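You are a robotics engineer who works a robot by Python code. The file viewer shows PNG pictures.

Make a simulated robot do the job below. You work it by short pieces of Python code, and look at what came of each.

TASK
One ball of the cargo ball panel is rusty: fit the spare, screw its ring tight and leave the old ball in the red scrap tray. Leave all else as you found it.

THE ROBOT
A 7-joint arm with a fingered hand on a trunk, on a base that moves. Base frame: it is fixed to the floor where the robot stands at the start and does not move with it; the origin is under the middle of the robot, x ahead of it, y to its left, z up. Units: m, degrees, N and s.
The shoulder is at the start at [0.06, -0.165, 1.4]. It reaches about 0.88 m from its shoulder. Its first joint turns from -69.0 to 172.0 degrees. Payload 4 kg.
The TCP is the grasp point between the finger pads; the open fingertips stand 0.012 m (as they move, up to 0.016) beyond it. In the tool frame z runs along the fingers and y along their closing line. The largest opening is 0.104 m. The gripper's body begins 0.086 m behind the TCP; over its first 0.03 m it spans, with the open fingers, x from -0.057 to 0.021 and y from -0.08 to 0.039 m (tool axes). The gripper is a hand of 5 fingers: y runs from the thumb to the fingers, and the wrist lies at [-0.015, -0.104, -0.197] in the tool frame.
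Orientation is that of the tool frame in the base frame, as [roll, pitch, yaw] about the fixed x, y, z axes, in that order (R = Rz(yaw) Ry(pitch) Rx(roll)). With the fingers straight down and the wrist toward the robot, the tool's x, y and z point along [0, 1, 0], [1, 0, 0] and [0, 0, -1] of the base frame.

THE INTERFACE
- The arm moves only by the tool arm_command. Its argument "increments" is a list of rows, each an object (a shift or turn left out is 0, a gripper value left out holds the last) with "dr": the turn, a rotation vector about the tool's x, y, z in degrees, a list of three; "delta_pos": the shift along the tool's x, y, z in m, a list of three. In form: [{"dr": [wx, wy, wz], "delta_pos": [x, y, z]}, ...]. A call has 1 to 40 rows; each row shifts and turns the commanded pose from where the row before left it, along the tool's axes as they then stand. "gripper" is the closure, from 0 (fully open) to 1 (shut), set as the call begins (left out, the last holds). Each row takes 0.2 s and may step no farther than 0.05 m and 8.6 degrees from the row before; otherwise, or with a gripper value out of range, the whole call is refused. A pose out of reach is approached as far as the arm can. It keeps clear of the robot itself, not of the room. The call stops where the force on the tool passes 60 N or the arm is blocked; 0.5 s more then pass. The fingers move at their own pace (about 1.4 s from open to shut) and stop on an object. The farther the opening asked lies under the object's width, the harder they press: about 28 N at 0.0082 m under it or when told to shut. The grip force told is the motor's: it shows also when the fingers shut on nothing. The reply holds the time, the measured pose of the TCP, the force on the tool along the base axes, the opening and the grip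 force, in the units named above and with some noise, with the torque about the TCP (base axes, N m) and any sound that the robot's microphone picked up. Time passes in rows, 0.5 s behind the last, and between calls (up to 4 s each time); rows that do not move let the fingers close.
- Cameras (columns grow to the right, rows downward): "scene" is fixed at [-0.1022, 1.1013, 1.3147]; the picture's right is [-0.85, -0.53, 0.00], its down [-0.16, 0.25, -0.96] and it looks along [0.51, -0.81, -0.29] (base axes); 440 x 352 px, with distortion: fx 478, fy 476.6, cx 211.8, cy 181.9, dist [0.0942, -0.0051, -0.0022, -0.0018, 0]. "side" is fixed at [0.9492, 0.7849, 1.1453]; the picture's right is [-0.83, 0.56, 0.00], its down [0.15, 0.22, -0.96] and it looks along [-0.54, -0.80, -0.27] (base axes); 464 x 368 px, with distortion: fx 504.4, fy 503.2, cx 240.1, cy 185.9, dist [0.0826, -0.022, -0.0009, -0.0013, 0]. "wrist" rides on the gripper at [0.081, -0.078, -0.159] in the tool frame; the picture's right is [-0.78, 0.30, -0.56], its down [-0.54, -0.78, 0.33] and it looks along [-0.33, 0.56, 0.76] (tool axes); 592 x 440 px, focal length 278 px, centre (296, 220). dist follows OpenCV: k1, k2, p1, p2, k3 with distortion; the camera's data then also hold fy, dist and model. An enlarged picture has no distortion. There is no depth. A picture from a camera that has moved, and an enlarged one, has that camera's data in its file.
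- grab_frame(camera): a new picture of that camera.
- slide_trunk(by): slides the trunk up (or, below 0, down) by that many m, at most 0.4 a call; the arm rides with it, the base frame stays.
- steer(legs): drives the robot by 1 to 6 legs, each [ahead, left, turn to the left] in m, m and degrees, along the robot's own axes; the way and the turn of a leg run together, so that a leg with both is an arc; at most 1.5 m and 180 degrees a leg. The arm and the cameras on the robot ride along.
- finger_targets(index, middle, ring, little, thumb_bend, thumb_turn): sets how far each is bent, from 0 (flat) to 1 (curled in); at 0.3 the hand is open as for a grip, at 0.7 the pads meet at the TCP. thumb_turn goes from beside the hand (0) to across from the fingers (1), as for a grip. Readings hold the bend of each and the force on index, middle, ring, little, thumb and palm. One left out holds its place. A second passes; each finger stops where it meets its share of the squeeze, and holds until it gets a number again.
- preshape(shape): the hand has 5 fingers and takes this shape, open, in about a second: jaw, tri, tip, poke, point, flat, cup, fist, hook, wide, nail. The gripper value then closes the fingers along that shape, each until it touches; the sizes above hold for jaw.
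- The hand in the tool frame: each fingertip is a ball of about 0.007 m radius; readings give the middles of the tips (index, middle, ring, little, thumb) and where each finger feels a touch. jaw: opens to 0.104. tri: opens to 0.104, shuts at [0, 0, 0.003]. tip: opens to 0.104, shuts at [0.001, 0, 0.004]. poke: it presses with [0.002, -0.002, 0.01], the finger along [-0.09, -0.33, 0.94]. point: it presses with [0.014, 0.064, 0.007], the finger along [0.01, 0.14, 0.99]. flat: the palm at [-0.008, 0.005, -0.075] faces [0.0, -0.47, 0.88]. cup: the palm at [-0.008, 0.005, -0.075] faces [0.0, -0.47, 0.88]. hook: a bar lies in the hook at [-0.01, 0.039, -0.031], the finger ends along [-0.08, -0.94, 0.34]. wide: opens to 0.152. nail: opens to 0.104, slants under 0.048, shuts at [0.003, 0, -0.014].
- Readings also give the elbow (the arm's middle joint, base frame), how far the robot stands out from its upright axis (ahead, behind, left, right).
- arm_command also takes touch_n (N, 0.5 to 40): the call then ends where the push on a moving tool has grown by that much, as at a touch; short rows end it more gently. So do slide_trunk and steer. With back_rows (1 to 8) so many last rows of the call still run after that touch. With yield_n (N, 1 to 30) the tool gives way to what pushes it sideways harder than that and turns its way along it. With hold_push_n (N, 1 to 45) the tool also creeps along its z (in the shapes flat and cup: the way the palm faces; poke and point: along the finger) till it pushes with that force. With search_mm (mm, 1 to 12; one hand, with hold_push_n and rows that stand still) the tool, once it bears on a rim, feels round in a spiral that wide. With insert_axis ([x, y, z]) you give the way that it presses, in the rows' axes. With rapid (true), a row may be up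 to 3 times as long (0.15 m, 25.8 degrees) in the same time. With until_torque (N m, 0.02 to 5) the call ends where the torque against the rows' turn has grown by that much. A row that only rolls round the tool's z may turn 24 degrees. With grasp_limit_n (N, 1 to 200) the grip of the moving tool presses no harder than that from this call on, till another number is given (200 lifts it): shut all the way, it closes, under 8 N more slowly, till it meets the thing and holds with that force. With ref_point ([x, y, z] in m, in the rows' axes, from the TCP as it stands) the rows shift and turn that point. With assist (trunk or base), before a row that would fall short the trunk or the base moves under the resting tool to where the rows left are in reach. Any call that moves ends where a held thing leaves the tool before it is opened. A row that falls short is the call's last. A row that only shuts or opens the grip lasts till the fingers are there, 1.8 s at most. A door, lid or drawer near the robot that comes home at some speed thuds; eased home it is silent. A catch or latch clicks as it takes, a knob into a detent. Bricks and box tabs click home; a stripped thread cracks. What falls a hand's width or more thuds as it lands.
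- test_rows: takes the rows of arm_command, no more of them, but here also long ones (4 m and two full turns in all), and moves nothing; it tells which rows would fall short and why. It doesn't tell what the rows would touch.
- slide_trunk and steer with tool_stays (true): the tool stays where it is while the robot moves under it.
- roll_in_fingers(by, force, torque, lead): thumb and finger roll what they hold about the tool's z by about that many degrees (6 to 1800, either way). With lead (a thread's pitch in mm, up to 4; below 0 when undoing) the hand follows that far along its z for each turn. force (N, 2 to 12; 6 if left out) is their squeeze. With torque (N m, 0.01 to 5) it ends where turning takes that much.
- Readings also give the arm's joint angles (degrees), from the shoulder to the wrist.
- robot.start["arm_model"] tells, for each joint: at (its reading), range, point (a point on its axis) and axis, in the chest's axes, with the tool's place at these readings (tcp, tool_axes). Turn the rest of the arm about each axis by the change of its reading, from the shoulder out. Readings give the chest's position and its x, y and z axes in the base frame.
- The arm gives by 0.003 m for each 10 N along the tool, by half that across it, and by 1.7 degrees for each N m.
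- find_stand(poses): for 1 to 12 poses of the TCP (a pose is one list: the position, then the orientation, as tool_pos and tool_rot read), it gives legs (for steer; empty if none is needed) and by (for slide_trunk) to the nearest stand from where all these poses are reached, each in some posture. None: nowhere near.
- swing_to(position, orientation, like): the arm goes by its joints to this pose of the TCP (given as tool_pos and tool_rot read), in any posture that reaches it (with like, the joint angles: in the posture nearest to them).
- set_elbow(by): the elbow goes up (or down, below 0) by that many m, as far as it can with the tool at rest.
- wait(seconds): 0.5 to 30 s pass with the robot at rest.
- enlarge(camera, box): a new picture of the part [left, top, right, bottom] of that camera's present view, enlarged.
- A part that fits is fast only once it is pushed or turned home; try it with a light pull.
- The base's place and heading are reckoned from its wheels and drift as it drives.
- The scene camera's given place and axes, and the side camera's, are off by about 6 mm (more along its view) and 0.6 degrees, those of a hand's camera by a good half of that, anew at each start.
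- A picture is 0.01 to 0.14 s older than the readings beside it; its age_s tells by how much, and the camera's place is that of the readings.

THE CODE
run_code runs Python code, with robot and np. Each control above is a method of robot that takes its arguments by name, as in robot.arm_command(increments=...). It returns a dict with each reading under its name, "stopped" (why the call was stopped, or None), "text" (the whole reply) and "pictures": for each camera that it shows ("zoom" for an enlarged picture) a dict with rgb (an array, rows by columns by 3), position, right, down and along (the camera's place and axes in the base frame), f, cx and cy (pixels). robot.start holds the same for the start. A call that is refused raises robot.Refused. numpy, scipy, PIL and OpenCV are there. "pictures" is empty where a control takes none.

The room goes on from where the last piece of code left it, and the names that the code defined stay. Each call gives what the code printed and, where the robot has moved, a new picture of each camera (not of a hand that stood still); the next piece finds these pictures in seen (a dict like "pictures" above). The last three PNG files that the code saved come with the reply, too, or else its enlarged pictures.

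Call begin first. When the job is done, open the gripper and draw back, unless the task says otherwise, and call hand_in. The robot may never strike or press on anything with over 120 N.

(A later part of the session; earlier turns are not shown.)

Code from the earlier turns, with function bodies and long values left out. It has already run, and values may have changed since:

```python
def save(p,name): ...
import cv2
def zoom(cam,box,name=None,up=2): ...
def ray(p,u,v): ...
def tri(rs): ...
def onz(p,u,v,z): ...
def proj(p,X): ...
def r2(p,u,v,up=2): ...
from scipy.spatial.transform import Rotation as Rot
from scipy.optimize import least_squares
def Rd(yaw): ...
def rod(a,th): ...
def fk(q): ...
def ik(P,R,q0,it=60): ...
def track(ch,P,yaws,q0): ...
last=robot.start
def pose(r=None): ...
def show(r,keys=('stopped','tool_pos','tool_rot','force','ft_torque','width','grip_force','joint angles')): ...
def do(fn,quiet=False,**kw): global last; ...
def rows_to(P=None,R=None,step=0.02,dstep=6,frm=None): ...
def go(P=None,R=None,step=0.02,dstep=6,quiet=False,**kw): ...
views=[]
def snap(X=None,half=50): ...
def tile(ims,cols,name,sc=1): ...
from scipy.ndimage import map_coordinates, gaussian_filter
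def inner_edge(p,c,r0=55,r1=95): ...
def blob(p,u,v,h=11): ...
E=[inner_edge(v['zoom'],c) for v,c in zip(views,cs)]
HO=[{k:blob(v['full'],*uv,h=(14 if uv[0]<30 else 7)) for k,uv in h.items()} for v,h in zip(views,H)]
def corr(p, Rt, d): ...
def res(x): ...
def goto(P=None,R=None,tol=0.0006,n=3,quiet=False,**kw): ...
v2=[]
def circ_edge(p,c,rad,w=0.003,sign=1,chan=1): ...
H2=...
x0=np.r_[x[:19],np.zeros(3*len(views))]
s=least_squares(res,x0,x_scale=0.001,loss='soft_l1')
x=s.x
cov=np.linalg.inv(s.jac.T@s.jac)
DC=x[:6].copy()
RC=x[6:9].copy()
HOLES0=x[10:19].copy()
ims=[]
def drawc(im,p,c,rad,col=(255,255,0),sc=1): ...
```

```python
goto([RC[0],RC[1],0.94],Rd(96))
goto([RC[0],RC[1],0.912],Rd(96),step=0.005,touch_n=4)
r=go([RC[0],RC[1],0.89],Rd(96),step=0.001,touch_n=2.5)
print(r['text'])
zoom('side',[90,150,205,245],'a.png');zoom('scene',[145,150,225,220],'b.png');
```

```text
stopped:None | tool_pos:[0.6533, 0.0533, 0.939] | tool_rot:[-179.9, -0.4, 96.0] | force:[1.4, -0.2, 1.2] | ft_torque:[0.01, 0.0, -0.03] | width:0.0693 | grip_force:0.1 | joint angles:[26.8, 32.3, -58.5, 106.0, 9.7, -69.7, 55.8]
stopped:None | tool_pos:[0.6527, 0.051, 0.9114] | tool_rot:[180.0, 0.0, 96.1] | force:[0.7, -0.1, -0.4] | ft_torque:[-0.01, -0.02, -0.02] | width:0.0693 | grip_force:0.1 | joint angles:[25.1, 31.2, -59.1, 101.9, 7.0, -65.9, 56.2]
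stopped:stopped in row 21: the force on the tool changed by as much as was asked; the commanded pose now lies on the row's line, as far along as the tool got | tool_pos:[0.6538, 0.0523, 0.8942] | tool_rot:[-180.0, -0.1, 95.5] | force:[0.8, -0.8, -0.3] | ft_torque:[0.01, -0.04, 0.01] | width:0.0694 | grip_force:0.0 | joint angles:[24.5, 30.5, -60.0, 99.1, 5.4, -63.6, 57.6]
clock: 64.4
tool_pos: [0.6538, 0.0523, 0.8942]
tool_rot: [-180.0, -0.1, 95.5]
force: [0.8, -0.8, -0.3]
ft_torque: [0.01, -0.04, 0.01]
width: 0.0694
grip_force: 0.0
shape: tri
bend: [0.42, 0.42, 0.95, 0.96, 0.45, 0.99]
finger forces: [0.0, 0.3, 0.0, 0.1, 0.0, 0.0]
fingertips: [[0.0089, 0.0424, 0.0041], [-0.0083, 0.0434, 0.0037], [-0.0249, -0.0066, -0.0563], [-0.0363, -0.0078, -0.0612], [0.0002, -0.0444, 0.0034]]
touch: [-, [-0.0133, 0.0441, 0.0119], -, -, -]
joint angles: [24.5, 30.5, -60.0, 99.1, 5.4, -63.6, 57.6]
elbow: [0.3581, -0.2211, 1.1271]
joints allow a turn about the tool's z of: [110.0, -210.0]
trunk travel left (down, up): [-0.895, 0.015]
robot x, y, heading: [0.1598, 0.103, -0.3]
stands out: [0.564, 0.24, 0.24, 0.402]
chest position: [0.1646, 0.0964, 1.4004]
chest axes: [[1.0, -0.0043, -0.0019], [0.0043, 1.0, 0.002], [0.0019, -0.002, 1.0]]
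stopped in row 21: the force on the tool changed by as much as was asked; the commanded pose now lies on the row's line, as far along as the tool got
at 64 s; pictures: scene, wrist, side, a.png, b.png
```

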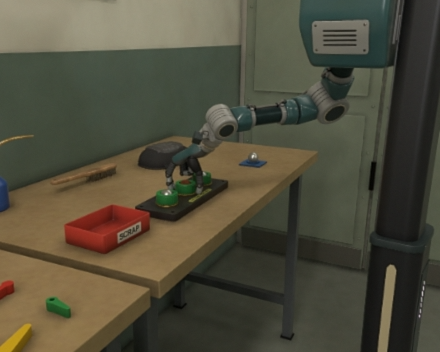

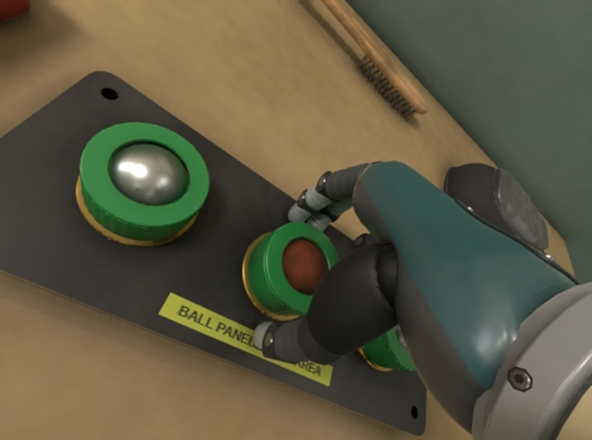

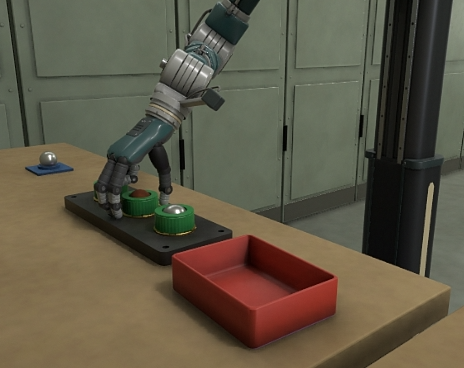

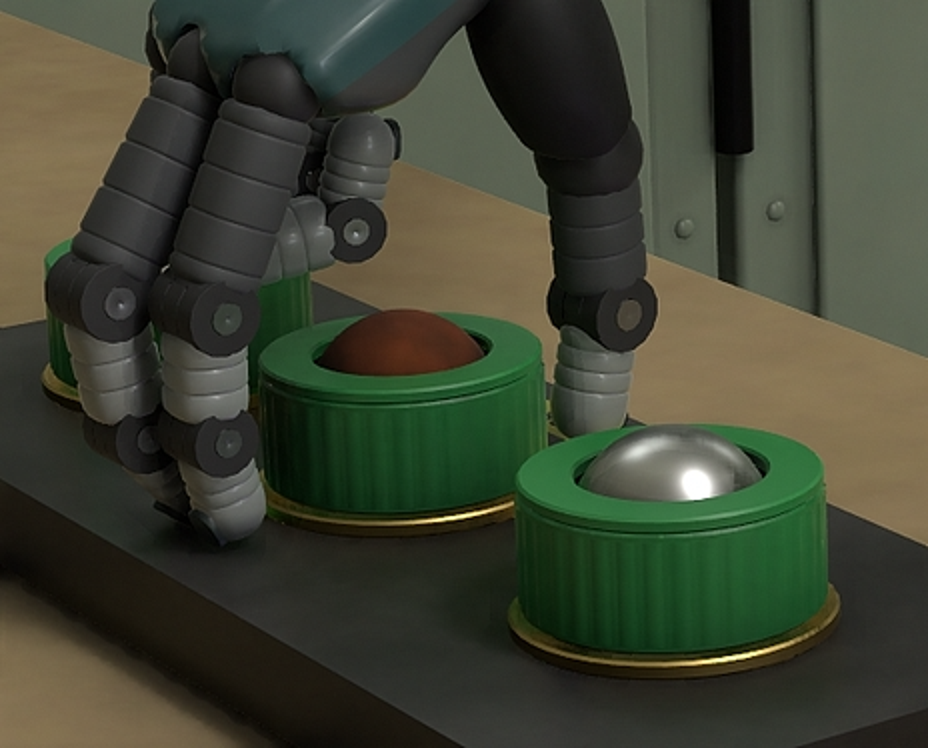

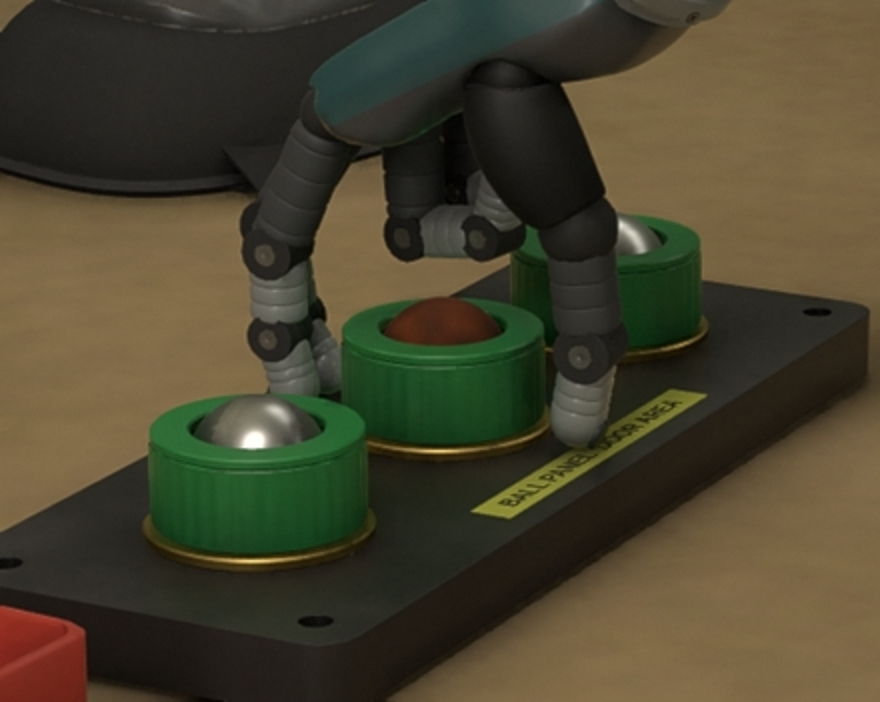

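```python
DC[2]+=0.004; RC[2]-=0.004; HOLES0[8]-=0.004
def step(dw=(0,0,0),rot=0,n=1,hold=0,**kw):
    # shift in base axes, rot = yaw (deg, + is CCW from above)
    p,R=pose()
    rows=[];Rc=R
    for i in range(n):
        rv=Rc.T@np.array([0,0,rot/n])
        rows.append({'dr':rv.tolist(),'delta_pos':(Rc.T@np.array(dw,float)/n).tolist()})
        Rc=Rc@Rot.from_rotvec(np.radians(rv)).as_matrix()
    return do('arm_command',increments=rows+[{}]*hold,**kw)
step([0,0,0.01],n=3)
step(hold=2);step(hold=2)
for k in range(3):
    p,R=pose(); step([RC[0]-p[0],RC[1]-p[1],0.9035-p[2]],hold=2)
    do('wait',seconds=1)
```

```text
stopped:None | tool_pos:[0.6509, 0.0508, 0.9041] | tool_rot:[-179.9, -0.1, 95.5] | force:[0.2, 0.4, -0.2] | ft_torque:[0.01, -0.06, -0.01] | width:0.0694 | grip_force:0.0 | joint angles:[24.9, 30.9, -59.7, 100.7, 6.2, -65.1, 57.2]
stopped:None | tool_pos:[0.6512, 0.0507, 0.9044] | tool_rot:[-179.9, -0.1, 95.5] | force:[0.1, 0.3, 0.7] | ft_torque:[0.01, -0.02, -0.01] | width:0.0694 | grip_force:0.0 | joint angles:[24.9, 30.9, -59.6, 100.7, 6.2, -65.1, 57.2]
stopped:None | tool_pos:[0.6511, 0.0507, 0.9044] | tool_rot:[-179.9, -0.1, 95.5] | force:[0.4, -0.4, 0.5] | ft_torque:[0.0, 0.0, 0.02] | width:0.0694 | grip_force:0.0 | joint angles:[24.9, 30.9, -59.6, 100.7, 6.2, -65.1, 57.2]
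stopped:None | tool_pos:[0.6534, 0.0511, 0.9028] | tool_rot:[-179.9, -0.1, 95.5] | force:[-0.6, -0.2, 0.2] | ft_torque:[-0.02, 0.03, -0.01] | width:0.0694 | grip_force:0.0 | joint angles:[24.9, 30.8, -59.7, 100.6, 6.1, -65.1, 57.2]
stopped:None | tool_pos:[0.6534, 0.0511, 0.9028] | tool_rot:[-179.9, -0.1, 95.5] | force:[0.2, -0.1, -0.2] | ft_torque:[-0.03, 0.0, -0.01] | width:0.0694 | grip_force:0.0 | joint angles:[24.9, 30.8, -59.7, 100.6, 6.1, -65.1, 57.2]
stopped:None | tool_pos:[0.6513, 0.0542, 0.9035] | tool_rot:[-179.9, -0.1, 95.5] | force:[-0.3, 0.2, -0.4] | ft_torque:[0.04, -0.04, 0.0] | width:0.0694 | grip_force:0.0 | joint angles:[24.8, 30.6, -59.7, 100.7, 6.0, -65.3, 57.3]
stopped:None | tool_pos:[0.6512, 0.0542, 0.9034] | tool_rot:[-179.9, -0.1, 95.5] | force:[0.0, 0.4, -0.2] | ft_torque:[0.01, 0.01, 0.0] | width:0.0694 | grip_force:0.1 | joint angles:[24.8, 30.6, -59.7, 100.7, 6.0, -65.3, 57.3]
stopped:None | tool_pos:[0.6513, 0.0512, 0.9029] | tool_rot:[-179.9, -0.1, 95.5] | force:[-1.1, -0.2, 0.1] | ft_torque:[0.01, -0.01, 0.01] | width:0.0694 | grip_force:0.1 | joint angles:[24.8, 30.9, -59.6, 100.8, 6.1, -65.1, 57.2]
stopped:None | tool_pos:[0.6513, 0.0512, 0.9029] | tool_rot:[-179.9, -0.1, 95.5] | force:[0.2, 0.6, 0.3] | ft_torque:[0.02, -0.02, 0.0] | width:0.0694 | grip_force:0.0 | joint angles:[24.8, 30.9, -59.6, 100.8, 6.1, -65.1, 57.2]
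at 72 s; pictures: scene, wrist, side
```

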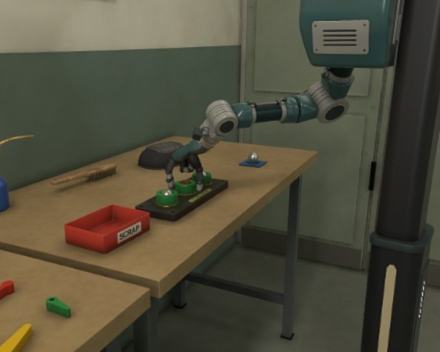

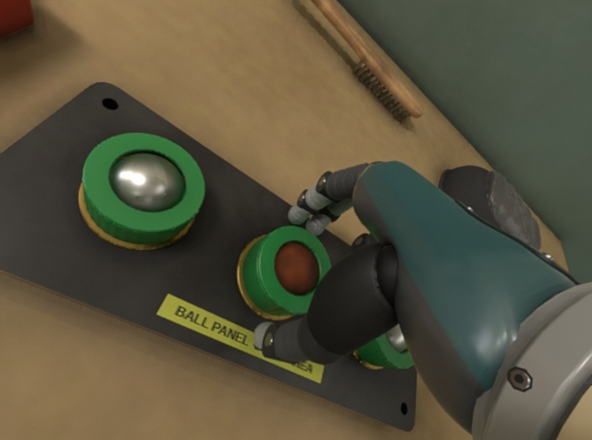

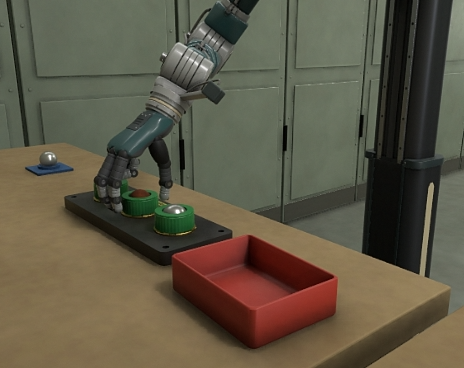

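```python
K=('stopped','tool_pos','tool_rot','force','ft_torque','width','grip_force','finger forces')
r=step(hold=4,gripper=0.7,quiet=True);show(r,K);print(r['fingertips'],r.get('touch'))
for k in range(4):
    r=step(rot=5,n=2,hold=2,quiet=True,until_torque=1.5);show(r,K)
    if r['stopped']:break
print(r['text'])
zoom('side',[90,150,205,245],'a.png');zoom('scene',[145,150,225,220],'b.png');
```

```text
stopped:None | tool_pos:[0.6513, 0.0513, 0.903] | tool_rot:[-179.9, 0.0, 95.3] | force:[-0.5, 1.4, -1.0] | ft_torque:[0.01, 0.07, -0.07] | width:0.0436 | grip_force:27.9 | finger forces:[13.4, 12.7, 0.1, 0.0, 25.7, 0.0]
[[0.0098, 0.0301, 0.0046], [-0.0086, 0.031, 0.0045], [-0.0249, -0.0058, -0.0644], [-0.0369, -0.0063, -0.0688], [0.0011, -0.0332, 0.0027]] [[0.0076, 0.027, 0.0036], [-0.0086, 0.0272, 0.004], None, None, [-0.001, -0.0279, 0.0031]]
stopped:None | tool_pos:[0.6517, 0.0497, 0.9041] | tool_rot:[-179.9, 0.1, 100.3] | force:[-0.1, -0.6, 0.1] | ft_torque:[0.0, 0.1, -0.32] | width:0.0432 | grip_force:27.9 | finger forces:[14.3, 13.1, 0.0, 0.0, 28.0, 0.0]
stopped:None | tool_pos:[0.6517, 0.05, 0.9042] | tool_rot:[180.0, 0.3, 105.0] | force:[-2.2, -0.6, 1.5] | ft_torque:[0.04, 0.08, -0.32] | width:0.0426 | grip_force:28.0 | finger forces:[13.8, 13.0, 0.1, 0.0, 28.3, 0.0]
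stopped:None | tool_pos:[0.6504, 0.0513, 0.904] | tool_rot:[179.9, -0.1, 110.1] | force:[-2.1, 1.9, 0.3] | ft_torque:[-0.02, 0.09, -0.22] | width:0.0424 | grip_force:28.0 | finger forces:[13.6, 14.4, 0.0, 0.0, 30.1, 0.0]
stopped:None | tool_pos:[0.6503, 0.0528, 0.9045] | tool_rot:[179.8, 0.0, 115.3] | force:[-1.6, 3.4, 1.0] | ft_torque:[0.01, -0.01, -0.12] | width:0.0419 | grip_force:28.1 | finger forces:[13.6, 15.4, 0.1, 0.1, 28.0, 0.0]
clock: 77.5
tool_pos: [0.6503, 0.0528, 0.9045]
tool_rot: [179.8, 0.0, 115.3]
force: [-1.6, 3.4, 1.0]
mean force: [-2.01, 3.72, 0.83]
ft_torque: [0.01, -0.01, -0.12]
width: 0.0419
grip_force: 28.1
shape: tri
bend: [0.52, 0.51, 1.0, 1.0, 0.58, 1.0]
finger forces: [13.6, 15.4, 0.1, 0.1, 28.0, 0.0]
fingertips: [[0.0102, 0.0298, 0.0046], [-0.008, 0.0316, 0.0039], [-0.0254, -0.0041, -0.0654], [-0.0364, -0.0052, -0.0694], [-0.0025, -0.0316, 0.0032]]
touch: [[0.0086, 0.0259, 0.004], [-0.007, 0.0284, 0.004], -, -, [-0.0042, -0.0284, 0.0031]]
joint angles: [29.7, 36.6, -64.3, 99.8, 19.9, -51.4, 38.9]
elbow: [0.3706, -0.2529, 1.1588]
joints allow a turn about the tool's z of: [120.0, -190.0]
trunk travel left (down, up): [-0.895, 0.015]
robot x, y, heading: [0.1598, 0.1031, -0.3]
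stands out: [0.555, 0.24, 0.24, 0.432]
chest position: [0.163, 0.0968, 1.4]
chest axes: [[1.0, -0.004, -0.0016], [0.004, 1.0, 0.0014], [0.0016, -0.0015, 1.0]]
at 78 s; pictures: scene, wrist, side, a.png, b.png
```

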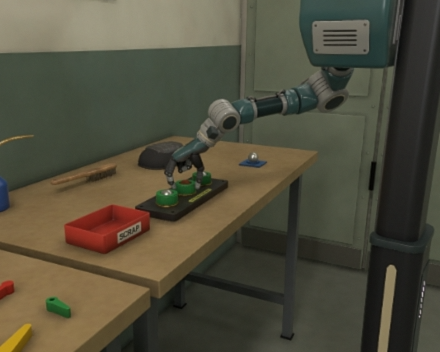

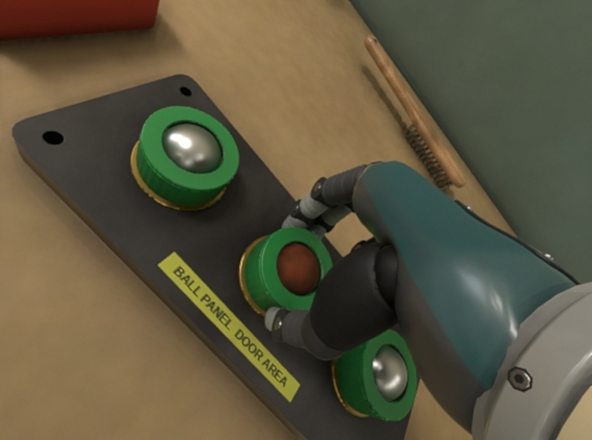

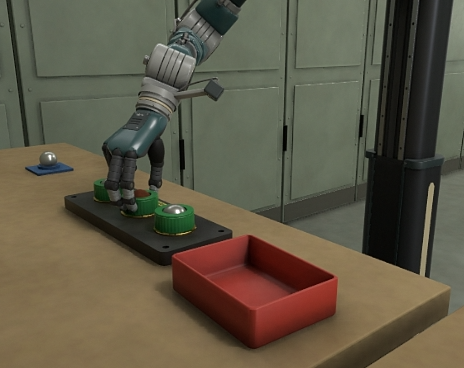

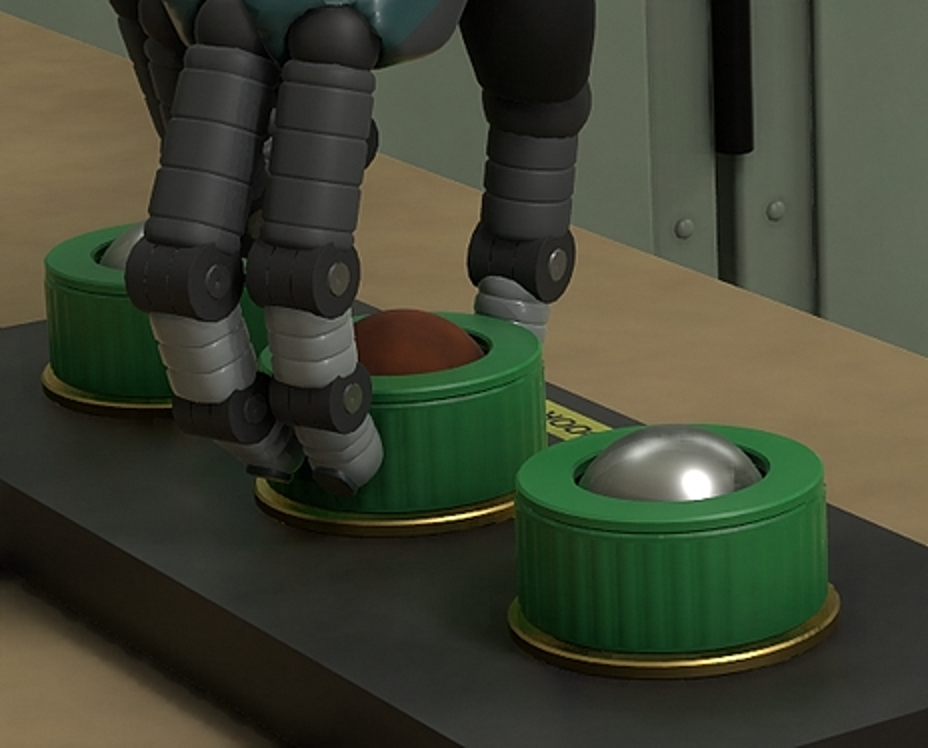

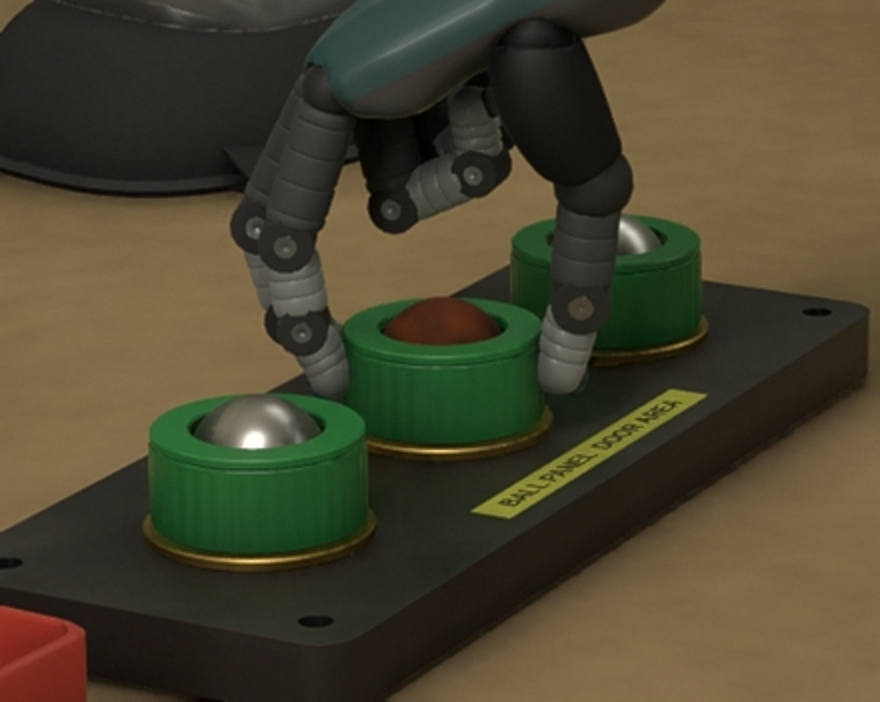

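```python
SB=[105,175,175,225]
ref0=None
def sidez(name=None): return zoom('side',SB,name)
sz=[sidez()]
tot=20
for k in range(5):
    r=step([0,0,0.003*25/360],rot=25,n=5,hold=2,quiet=True,until_torque=0.8,grasp_limit_n=14);show(r,K);tot+=25
    if r['stopped']:break
print(r['joint angles'],r['fingertips'],r.get('touch'))
sz.append(sidez())
tile([p['rgb'] for p in sz],2,'a.png',1.5)
```

```text
stopped:None | tool_pos:[0.6507, 0.0505, 0.9029] | tool_rot:[179.7, 0.0, 140.6] | force:[-0.7, 1.3, 1.0] | ft_torque:[0.01, 0.0, -0.01] | width:0.0473 | grip_force:14.5 | finger forces:[7.9, 7.0, 0.0, 0.1, 14.1, 0.0]
stopped:None | tool_pos:[0.6507, 0.05, 0.9032] | tool_rot:[179.8, 0.0, 165.8] | force:[-2.7, 1.8, -0.3] | ft_torque:[0.02, 0.01, -0.03] | width:0.0476 | grip_force:14.3 | finger forces:[7.8, 7.1, 0.1, 0.1, 13.4, 0.0]
stopped:None | tool_pos:[0.6509, 0.0505, 0.9036] | tool_rot:[179.8, -0.1, -169.2] | force:[-3.0, 0.6, 1.2] | ft_torque:[-0.08, -0.05, -0.03] | width:0.0469 | grip_force:14.0 | finger forces:[8.4, 7.1, 0.0, 0.1, 13.7, 0.1]
stopped:None | tool_pos:[0.651, 0.0503, 0.9037] | tool_rot:[179.7, 0.1, -144.2] | force:[-2.5, 1.2, 1.5] | ft_torque:[-0.03, 0.01, -0.05] | width:0.0469 | grip_force:13.8 | finger forces:[8.2, 7.4, 0.0, 0.0, 13.5, 0.1]
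stopped:None | tool_pos:[0.651, 0.0501, 0.9037] | tool_rot:[179.7, 0.0, -119.6] | force:[-2.0, -1.3, 1.9] | ft_torque:[-0.03, -0.01, -0.06] | width:0.047 | grip_force:14.4 | finger forces:[7.6, 7.5, 0.0, 0.0, 13.8, 0.0]
[58.6, 17.4, -85.4, 52.1, 102.4, -85.3, -121.0] [[0.0088, 0.0312, 0.004], [-0.0091, 0.032, 0.0038], [-0.0254, -0.0041, -0.0654], [-0.0364, -0.0052, -0.0694], [-0.0007, -0.0335, 0.003]] [[0.0081, 0.0269, 0.0032], [-0.008, 0.0272, 0.0036], None, None, [-0.0032, -0.0287, 0.0036]]
at 85 s; pictures: scene, wrist, side, a.png
```

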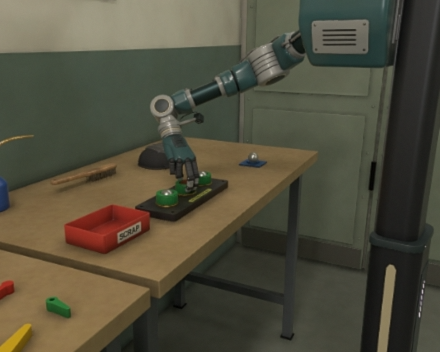

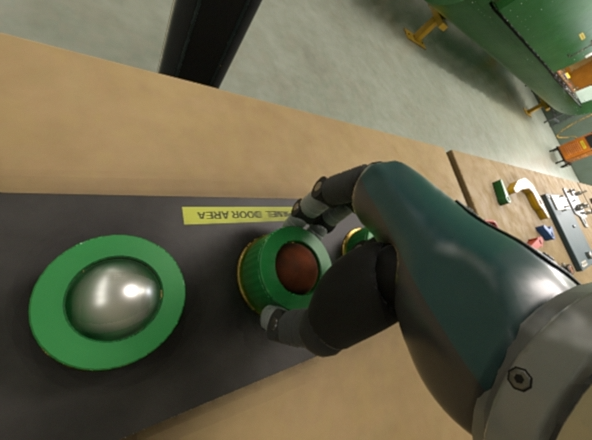

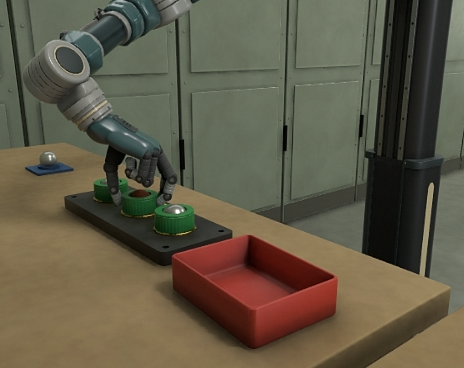

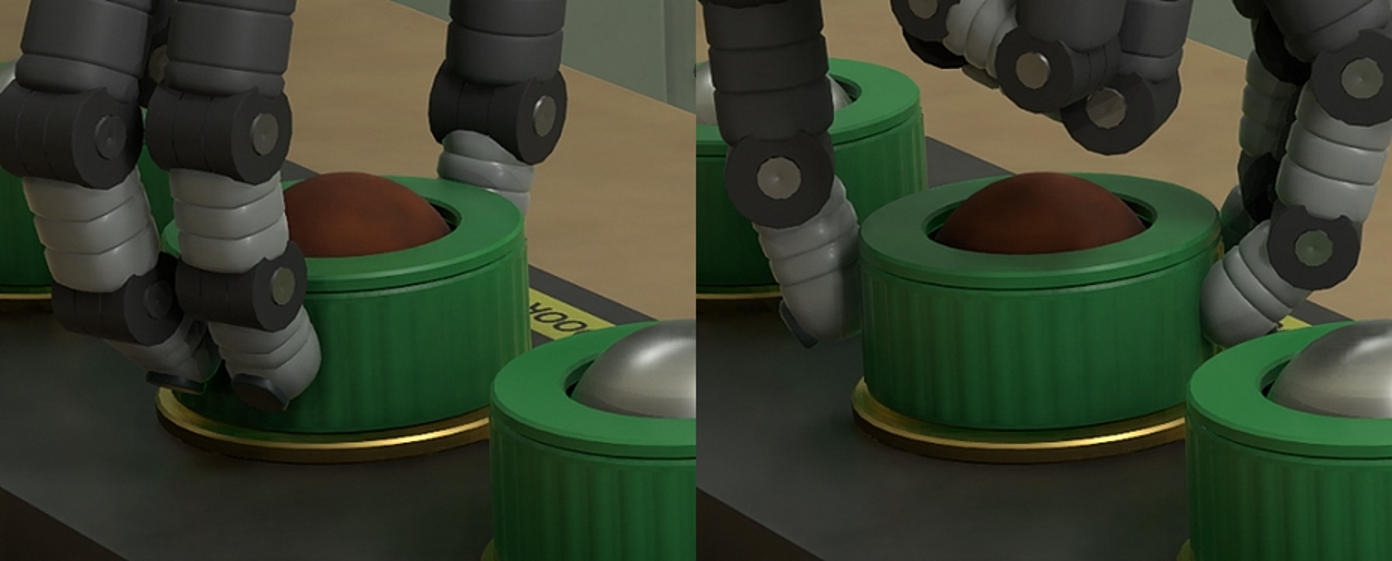

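```python
AXY=np.array([0.6512,0.0511])
def settle(P,R,tol=0.0008,n=6,quiet=False,**kw):
    r=go(P,R,quiet=True,**kw)
    for k in range(n):
        if r['stopped'] or 'out of reach' in r['text']: print(r['text']);break
        p,Rm=pose()
        ea=np.degrees(np.linalg.norm(Rot.from_matrix(Rm.T@R).as_rotvec()))
        if np.linalg.norm(p-P)<tol and ea<0.4:break
        g=0.6
        r=do('arm_command',quiet=True,increments=rows_to(p+g*(np.array(P)-p),Rm@Rot.from_rotvec(g*Rot.from_matrix(Rm.T@R).as_rotvec()).as_matrix())+[{}])
    if not quiet: show(r)
    return r
def yaw_now():
    y=last['tool_rot'][2]
    return y+360 if y<-20 else y
def regrip(yaw,z,grip=14):
    r=step(hold=3,gripper=0.28,quiet=True)
    d=yaw-yaw_now()
    r=step(rot=d,n=int(np.ceil(abs(d)/8)),quiet=True)
    settle(np.r_[AXY,z],Rd(yaw),tol=0.0011)
    img=sidez()
    r=step(hold=5,gripper=0.7,grasp_limit_n=grip,quiet=True);show(r,K)
    return img
def pulltest(d=0.002):
    r=step([0,0,d],n=2,hold=3,quiet=True); print('pull',r['tool_pos'],r['mean force'])
    return r
sz.append(regrip(90,0.904))
r=step([0,0,0.0025*150/360],rot=150,n=25,hold=3,quiet=True,until_torque=0.5);show(r,K);tot+=150
pulltest()
sz.append(sidez())
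tile([p['rgb'] for p in sz[-2:]],2,'a.png',1.5)
```

```text
stopped:None | tool_pos:[0.6517, 0.0513, 0.9038] | tool_rot:[179.8, -0.2, 89.8] | force:[0.0, -0.3, 0.3] | ft_torque:[0.03, 0.03, -0.02] | width:0.0768 | grip_force:0.1 | joint angles:[25.6, 30.3, -61.3, 100.9, 3.7, -68.8, 64.0]
stopped:None | tool_pos:[0.652, 0.0501, 0.9039] | tool_rot:[179.8, -0.1, 89.7] | force:[2.0, -1.6, -0.1] | ft_torque:[-0.01, -0.04, -0.02] | width:0.0479 | grip_force:14.1 | finger forces:[7.3, 7.8, 0.0, 0.0, 12.6, 0.0]
stopped:None | tool_pos:[0.6507, 0.0521, 0.9042] | tool_rot:[179.9, -0.2, -119.8] | force:[1.0, 3.0, 2.6] | ft_torque:[0.02, 0.03, -0.02] | width:0.0466 | grip_force:14.0 | finger forces:[6.3, 7.8, 0.0, 0.0, 12.7, 0.0]
pull [0.6506, 0.0521, 0.9046] [1.26, 2.7, -2.47]
at 103 s; pictures: scene, wrist, side, a.png
```

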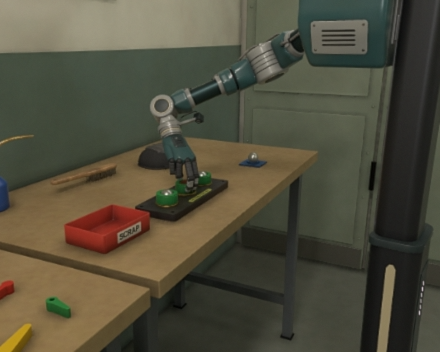

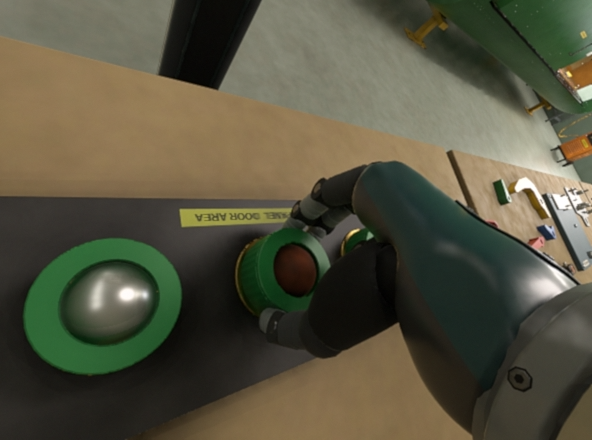

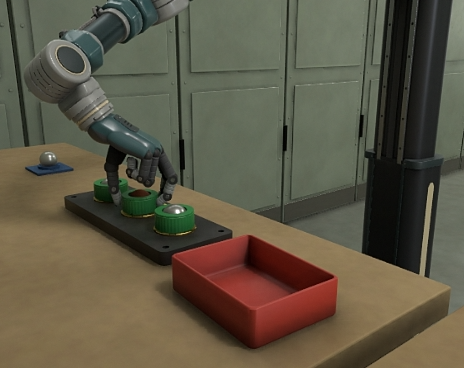

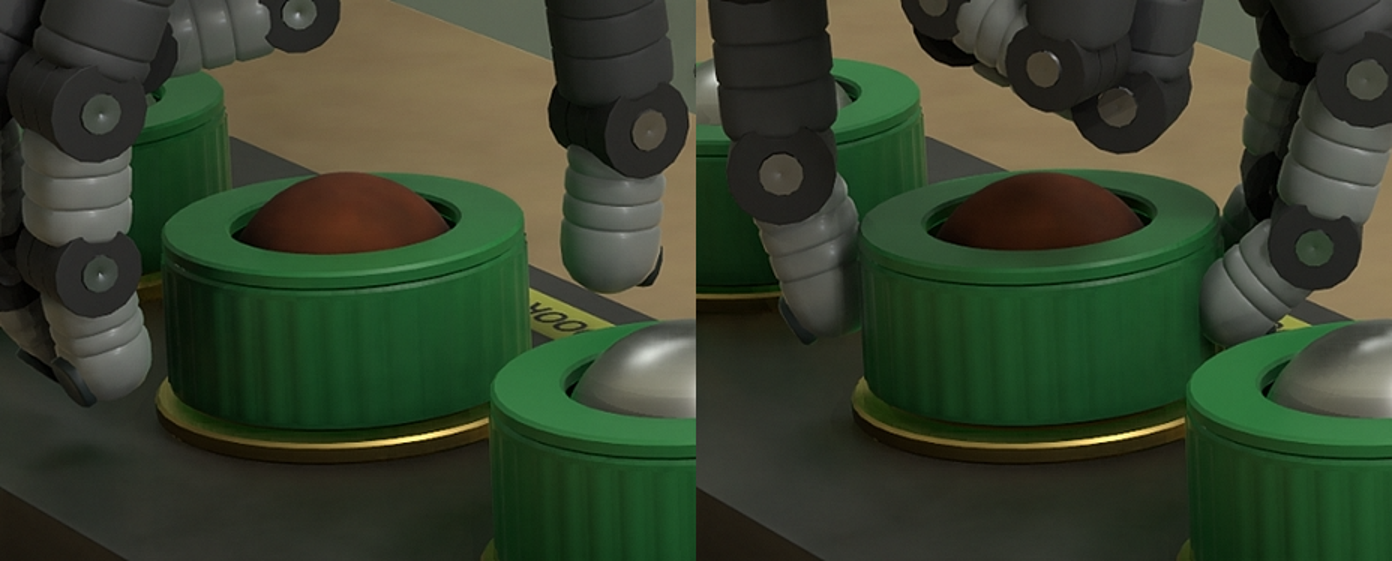

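```python
def ringtop(p,col=232):
    im=np.asarray(p['rgb']).astype(float)[:,col-12:col+12].mean(1)
    g=gaussian_filter(im[:,1]-im[:,0],0.7)
    d=np.gradient(g); i=130+np.argmax(d[130:190]); 
    a,b,c=d[i-1:i+2]; return i+0.5*(a-c)/(a-2*b+c)
print([round(ringtop(p),1) for p in sz], sz[0]['f']/0.804/1000,'px/mm')
for k in range(2):
    regrip(90,0.904+0.0015*tot/360)
    r=step([0,0,0.0015*150/360],rot=150,n=25,hold=3,quiet=True,until_torque=0.5);show(r,K);tot+=150
    print(r['mean force'])
    r=pulltest(0.003)
    sz.append(sidez()); print(tot,ringtop(sz[-1]))
    if r['mean force'][2]>-2: break
tile([p['rgb'] for p in sz[-2:]],2,'a.png',1.5)
```

```text
[np.float64(170.8), np.float64(168.6), np.float64(168.7), np.float64(166.1)] 4.200870646766169 px/mm
stopped:None | tool_pos:[0.6509, 0.0516, 0.9046] | tool_rot:[-179.9, -0.1, 90.0] | force:[0.2, 0.4, 0.2] | ft_torque:[-0.03, 0.03, 0.0] | width:0.0765 | grip_force:0.1 | joint angles:[28.6, 31.3, -65.2, 100.7, 5.1, -68.7, 66.9]
stopped:None | tool_pos:[0.652, 0.0517, 0.9045] | tool_rot:[-179.9, -0.1, 89.9] | force:[2.1, -0.1, -0.4] | ft_torque:[0.01, -0.01, -0.07] | width:0.0475 | grip_force:14.0 | finger forces:[7.0, 7.9, 0.0, 0.1, 12.5, 0.1]
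stopped:None | tool_pos:[0.6507, 0.0512, 0.9058] | tool_rot:[179.9, 0.0, -120.2] | force:[-2.4, 0.6, 2.2] | ft_torque:[0.02, -0.04, -0.05] | width:0.0468 | grip_force:14.1 | finger forces:[6.9, 8.5, 0.0, 0.0, 13.1, 0.0]
[-1.83, -0.89, 2.14]
pull [0.6506, 0.0511, 0.9063] [-2.01, -1.26, -3.21]
445 163.52278315162437
stopped:None | tool_pos:[0.6501, 0.0514, 0.9061] | tool_rot:[180.0, -0.2, 90.3] | force:[0.3, -0.7, -0.8] | ft_torque:[0.0, 0.02, -0.01] | width:0.0757 | grip_force:0.1 | joint angles:[30.6, 32.3, -67.7, 101.3, 6.1, -68.6, 68.6]
stopped:None | tool_pos:[0.6501, 0.0516, 0.9057] | tool_rot:[-180.0, 0.5, 90.2] | force:[4.0, 1.1, -0.8] | ft_torque:[-0.01, -0.02, -0.01] | width:0.048 | grip_force:14.1 | finger forces:[7.5, 8.2, 0.1, 0.0, 12.5, 0.0]
stopped:None | tool_pos:[0.6498, 0.0514, 0.9061] | tool_rot:[179.9, 0.4, -119.9] | force:[3.2, -1.6, 2.3] | ft_torque:[-0.03, 0.01, -0.04] | width:0.0476 | grip_force:14.2 | finger forces:[5.5, 7.3, 0.0, 0.0, 14.5, 0.1]
[2.35, -0.46, 1.61]
pull [0.6499, 0.0512, 0.9065] [1.68, 1.66, -3.23]
595 160.93085876796445
at 143 s; pictures: scene, wrist, side, a.png
```

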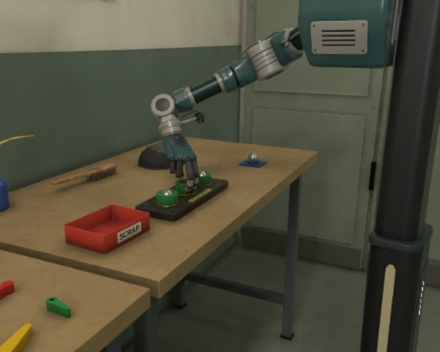

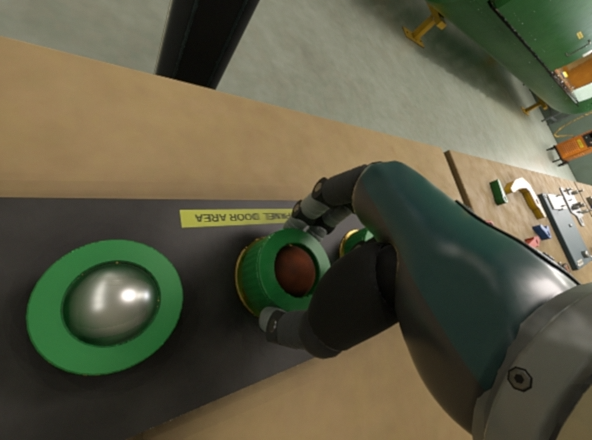

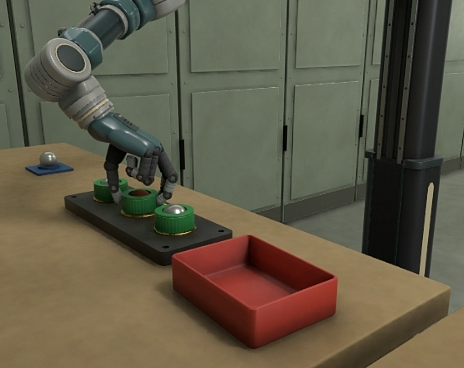

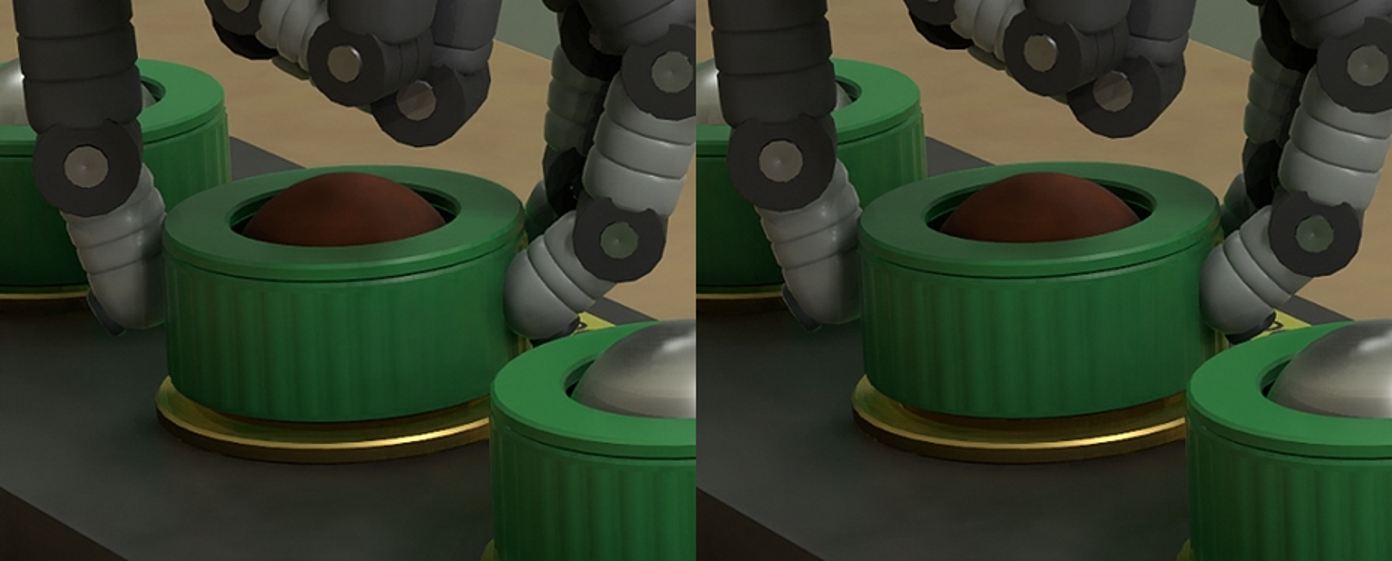

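```python
def regrip(yaw,z,grip=14,elb=True):
    r=step(hold=3,gripper=0.28,quiet=True)
    d=yaw-yaw_now()
    r=step(rot=d,n=int(np.ceil(abs(d)/8)),quiet=True)
    if elb and yaw<120 and r['joint angles'][2]<-60:
        do('set_elbow',by=-0.02,quiet=True)
    settle(np.r_[AXY,z],Rd(yaw),tol=0.0011)
    img=sidez()
    r=step(hold=5,gripper=0.7,grasp_limit_n=grip,quiet=True);show(r,K)
    return img
for k in range(3):
    regrip(90,0.904+0.0015*tot/360)
    r=step([0,0,0.0015*150/360],rot=150,n=25,hold=3,quiet=True,until_torque=0.5);show(r,K);tot+=150
    print(r['mean force'],ringtop(sidez()))
    r=pulltest(0.003)
    sz.append(sidez()); print(tot,ringtop(sz[-1]))
    if r['mean force'][2]>-1.8: break
tile([p['rgb'] for p in sz[-2:]],2,'a.png',1.5)
```

```text
stopped:None | tool_pos:[0.651, 0.0517, 0.9058] | tool_rot:[179.9, 0.1, 89.9] | force:[0.0, -0.1, 0.3] | ft_torque:[0.03, 0.02, -0.02] | width:0.0747 | grip_force:0.1 | joint angles:[29.1, 31.5, -65.9, 101.1, 5.0, -69.1, 67.5]
stopped:None | tool_pos:[0.6519, 0.0515, 0.9064] | tool_rot:[-179.9, 0.2, 90.1] | force:[0.8, -0.6, -0.2] | ft_torque:[0.0, 0.04, 0.01] | width:0.0475 | grip_force:13.9 | finger forces:[6.6, 6.7, 0.1, 0.1, 12.6, 0.1]
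stopped:None | tool_pos:[0.6516, 0.0512, 0.9069] | tool_rot:[180.0, 0.1, -120.0] | force:[-1.6, -0.5, 1.9] | ft_torque:[-0.01, 0.01, -0.03] | width:0.0475 | grip_force:14.0 | finger forces:[7.8, 7.7, 0.0, 0.0, 13.3, 0.0]
[-2.03, 0.04, 1.9] 158.3745392269991
pull [0.6506, 0.0501, 0.9075] [-1.65, -0.98, -4.82]
745 158.31924774279545
stopped:None | tool_pos:[0.6516, 0.0503, 0.9068] | tool_rot:[-179.7, 0.0, 90.2] | force:[0.4, -0.4, -1.2] | ft_torque:[-0.01, 0.01, -0.01] | width:0.0766 | grip_force:0.1 | joint angles:[25.8, 30.0, -60.7, 100.9, 4.5, -69.4, 62.8]
stopped:None | tool_pos:[0.6519, 0.0505, 0.9065] | tool_rot:[-179.8, 0.0, 90.3] | force:[1.2, 1.4, 0.5] | ft_torque:[0.02, -0.07, -0.01] | width:0.0469 | grip_force:13.6 | finger forces:[7.1, 7.7, 0.0, 0.0, 13.1, 0.1]
stopped:None | tool_pos:[0.651, 0.0515, 0.908] | tool_rot:[179.9, 0.0, -119.9] | force:[-2.8, 0.2, 0.6] | ft_torque:[-0.02, -0.02, -0.02] | width:0.0466 | grip_force:14.0 | finger forces:[7.7, 8.1, 0.0, 0.1, 13.2, 0.1]
[-2.8, 0.34, 1.38] 155.80587488079078
pull [0.6511, 0.0516, 0.9085] [-2.14, 1.2, -2.89]
895 155.7799694019377
stopped:None | tool_pos:[0.6517, 0.051, 0.9076] | tool_rot:[-179.9, 0.0, 90.0] | force:[0.0, 0.0, 0.6] | ft_torque:[0.02, -0.01, 0.02] | width:0.0774 | grip_force:0.0 | joint angles:[23.2, 28.6, -57.1, 101.1, 3.3, -69.7, 60.0]
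stopped:None | tool_pos:[0.6518, 0.0513, 0.9076] | tool_rot:[-179.9, 0.0, 90.1] | force:[1.1, 1.5, 0.2] | ft_torque:[-0.04, -0.04, 0.0] | width:0.0467 | grip_force:13.6 | finger forces:[6.0, 8.2, 0.0, 0.0, 13.3, 0.1]
stopped:None | tool_pos:[0.6517, 0.0505, 0.909] | tool_rot:[179.8, 0.3, -119.8] | force:[-1.7, -2.6, 3.4] | ft_torque:[-0.03, -0.04, -0.06] | width:0.0466 | grip_force:13.6 | finger forces:[6.1, 8.1, 0.1, 0.1, 14.1, 0.0]
[-1.96, -2.81, 3.11] 153.29369836652143
pull [0.6513, 0.0505, 0.9094] [-2.42, -1.62, -3.01]
1045 153.22489258000223
at 197 s; pictures: scene, wrist, side, a.png
```

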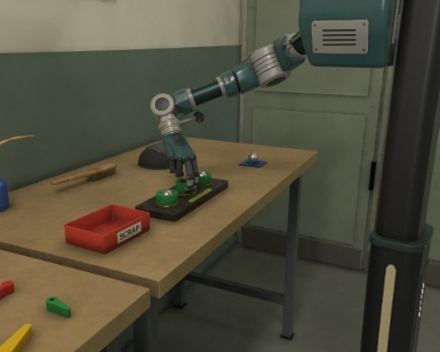

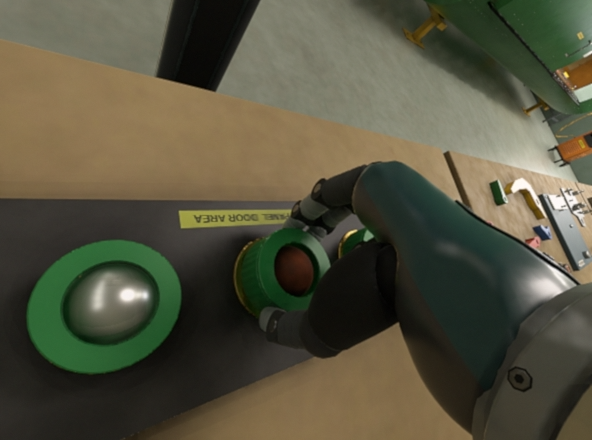

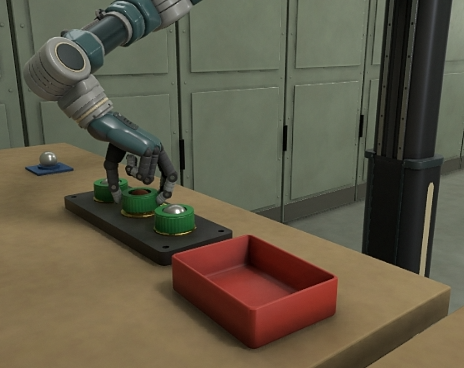

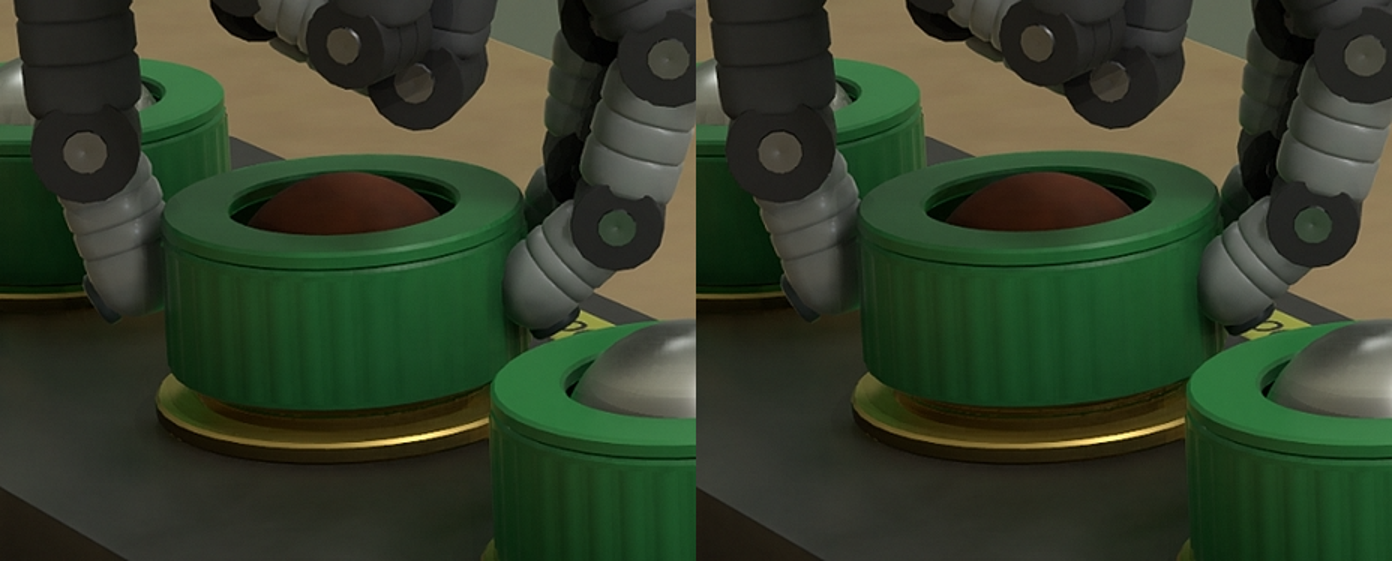

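```python
def ringtop(p,col=232,a0=110,a1=190):
    im=np.asarray(p['rgb']).astype(float)[:,col-12:col+12].mean(1)
    g=gaussian_filter(im[:,1]-im[:,0],0.7)
    d=np.gradient(g); i=a0+np.argmax(d[a0:a1]); 
    a,b,c=d[i-1:i+2]; return round(i+0.5*(a-c)/(a-2*b+c),1)
for k in range(3):
    regrip(90,0.904+0.0015*tot/360)
    r=step([0,0,0.0015*150/360],rot=150,n=25,hold=3,quiet=True,until_torque=0.5);show(r,K);tot+=150
    t0=ringtop(sidez());print(r['mean force'],t0)
    r=pulltest(0.003)
    sz.append(sidez()); print(tot,ringtop(sz[-1]))
    if r['mean force'][2]>-1.8 or t0-ringtop(sz[-1])>2: break
tile([p['rgb'] for p in sz[-2:]],2,'a.png',1.5)
```

```text
stopped:None | tool_pos:[0.6514, 0.0512, 0.9086] | tool_rot:[180.0, 0.2, 90.3] | force:[-0.2, -0.1, -0.8] | ft_torque:[-0.02, -0.02, 0.01] | width:0.0765 | grip_force:0.2 | joint angles:[24.1, 29.3, -58.8, 101.3, 3.4, -69.5, 61.3]
stopped:None | tool_pos:[0.6513, 0.0519, 0.9085] | tool_rot:[180.0, 0.1, 90.3] | force:[1.7, -0.2, 0.0] | ft_torque:[0.02, -0.01, 0.01] | width:0.0469 | grip_force:13.7 | finger forces:[6.5, 8.4, 0.0, 0.1, 13.4, 0.0]
stopped:None | tool_pos:[0.6504, 0.051, 0.9096] | tool_rot:[179.7, 0.1, -119.7] | force:[-2.1, -2.2, 0.0] | ft_torque:[0.02, 0.02, -0.06] | width:0.0467 | grip_force:14.0 | finger forces:[6.0, 8.0, 0.0, 0.0, 14.0, 0.1]
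[-1.81, -2.48, 0.38] 150.7
pull [0.6504, 0.0508, 0.91] [-2.17, -1.64, -3.61]
1195 150.7
stopped:None | tool_pos:[0.6516, 0.0512, 0.9081] | tool_rot:[179.8, 0.1, 89.8] | force:[0.4, 0.2, -0.2] | ft_torque:[-0.01, -0.04, 0.01] | width:0.0758 | grip_force:0.0 | joint angles:[22.5, 28.4, -56.4, 101.4, 2.5, -69.9, 59.8]
stopped:None | tool_pos:[0.6525, 0.0512, 0.909] | tool_rot:[179.8, 0.1, 89.8] | force:[-0.2, -0.4, -0.7] | ft_torque:[-0.04, 0.08, -0.02] | width:0.0473 | grip_force:14.0 | finger forces:[7.0, 6.9, 0.0, 0.0, 13.2, 0.0]
stopped:None | tool_pos:[0.6513, 0.0502, 0.9086] | tool_rot:[179.6, -0.1, -120.0] | force:[-2.0, 1.0, 0.1] | ft_torque:[0.0, -0.01, -0.03] | width:0.0473 | grip_force:13.7 | finger forces:[7.4, 7.4, 0.0, 0.0, 13.4, 0.0]
[-0.98, -0.16, 0.05] 148.6
pull [0.6527, 0.0502, 0.9118] [-0.24, 0.0, -0.03]
1345 137.0
at 233 s; pictures: scene, wrist, side, a.png
```

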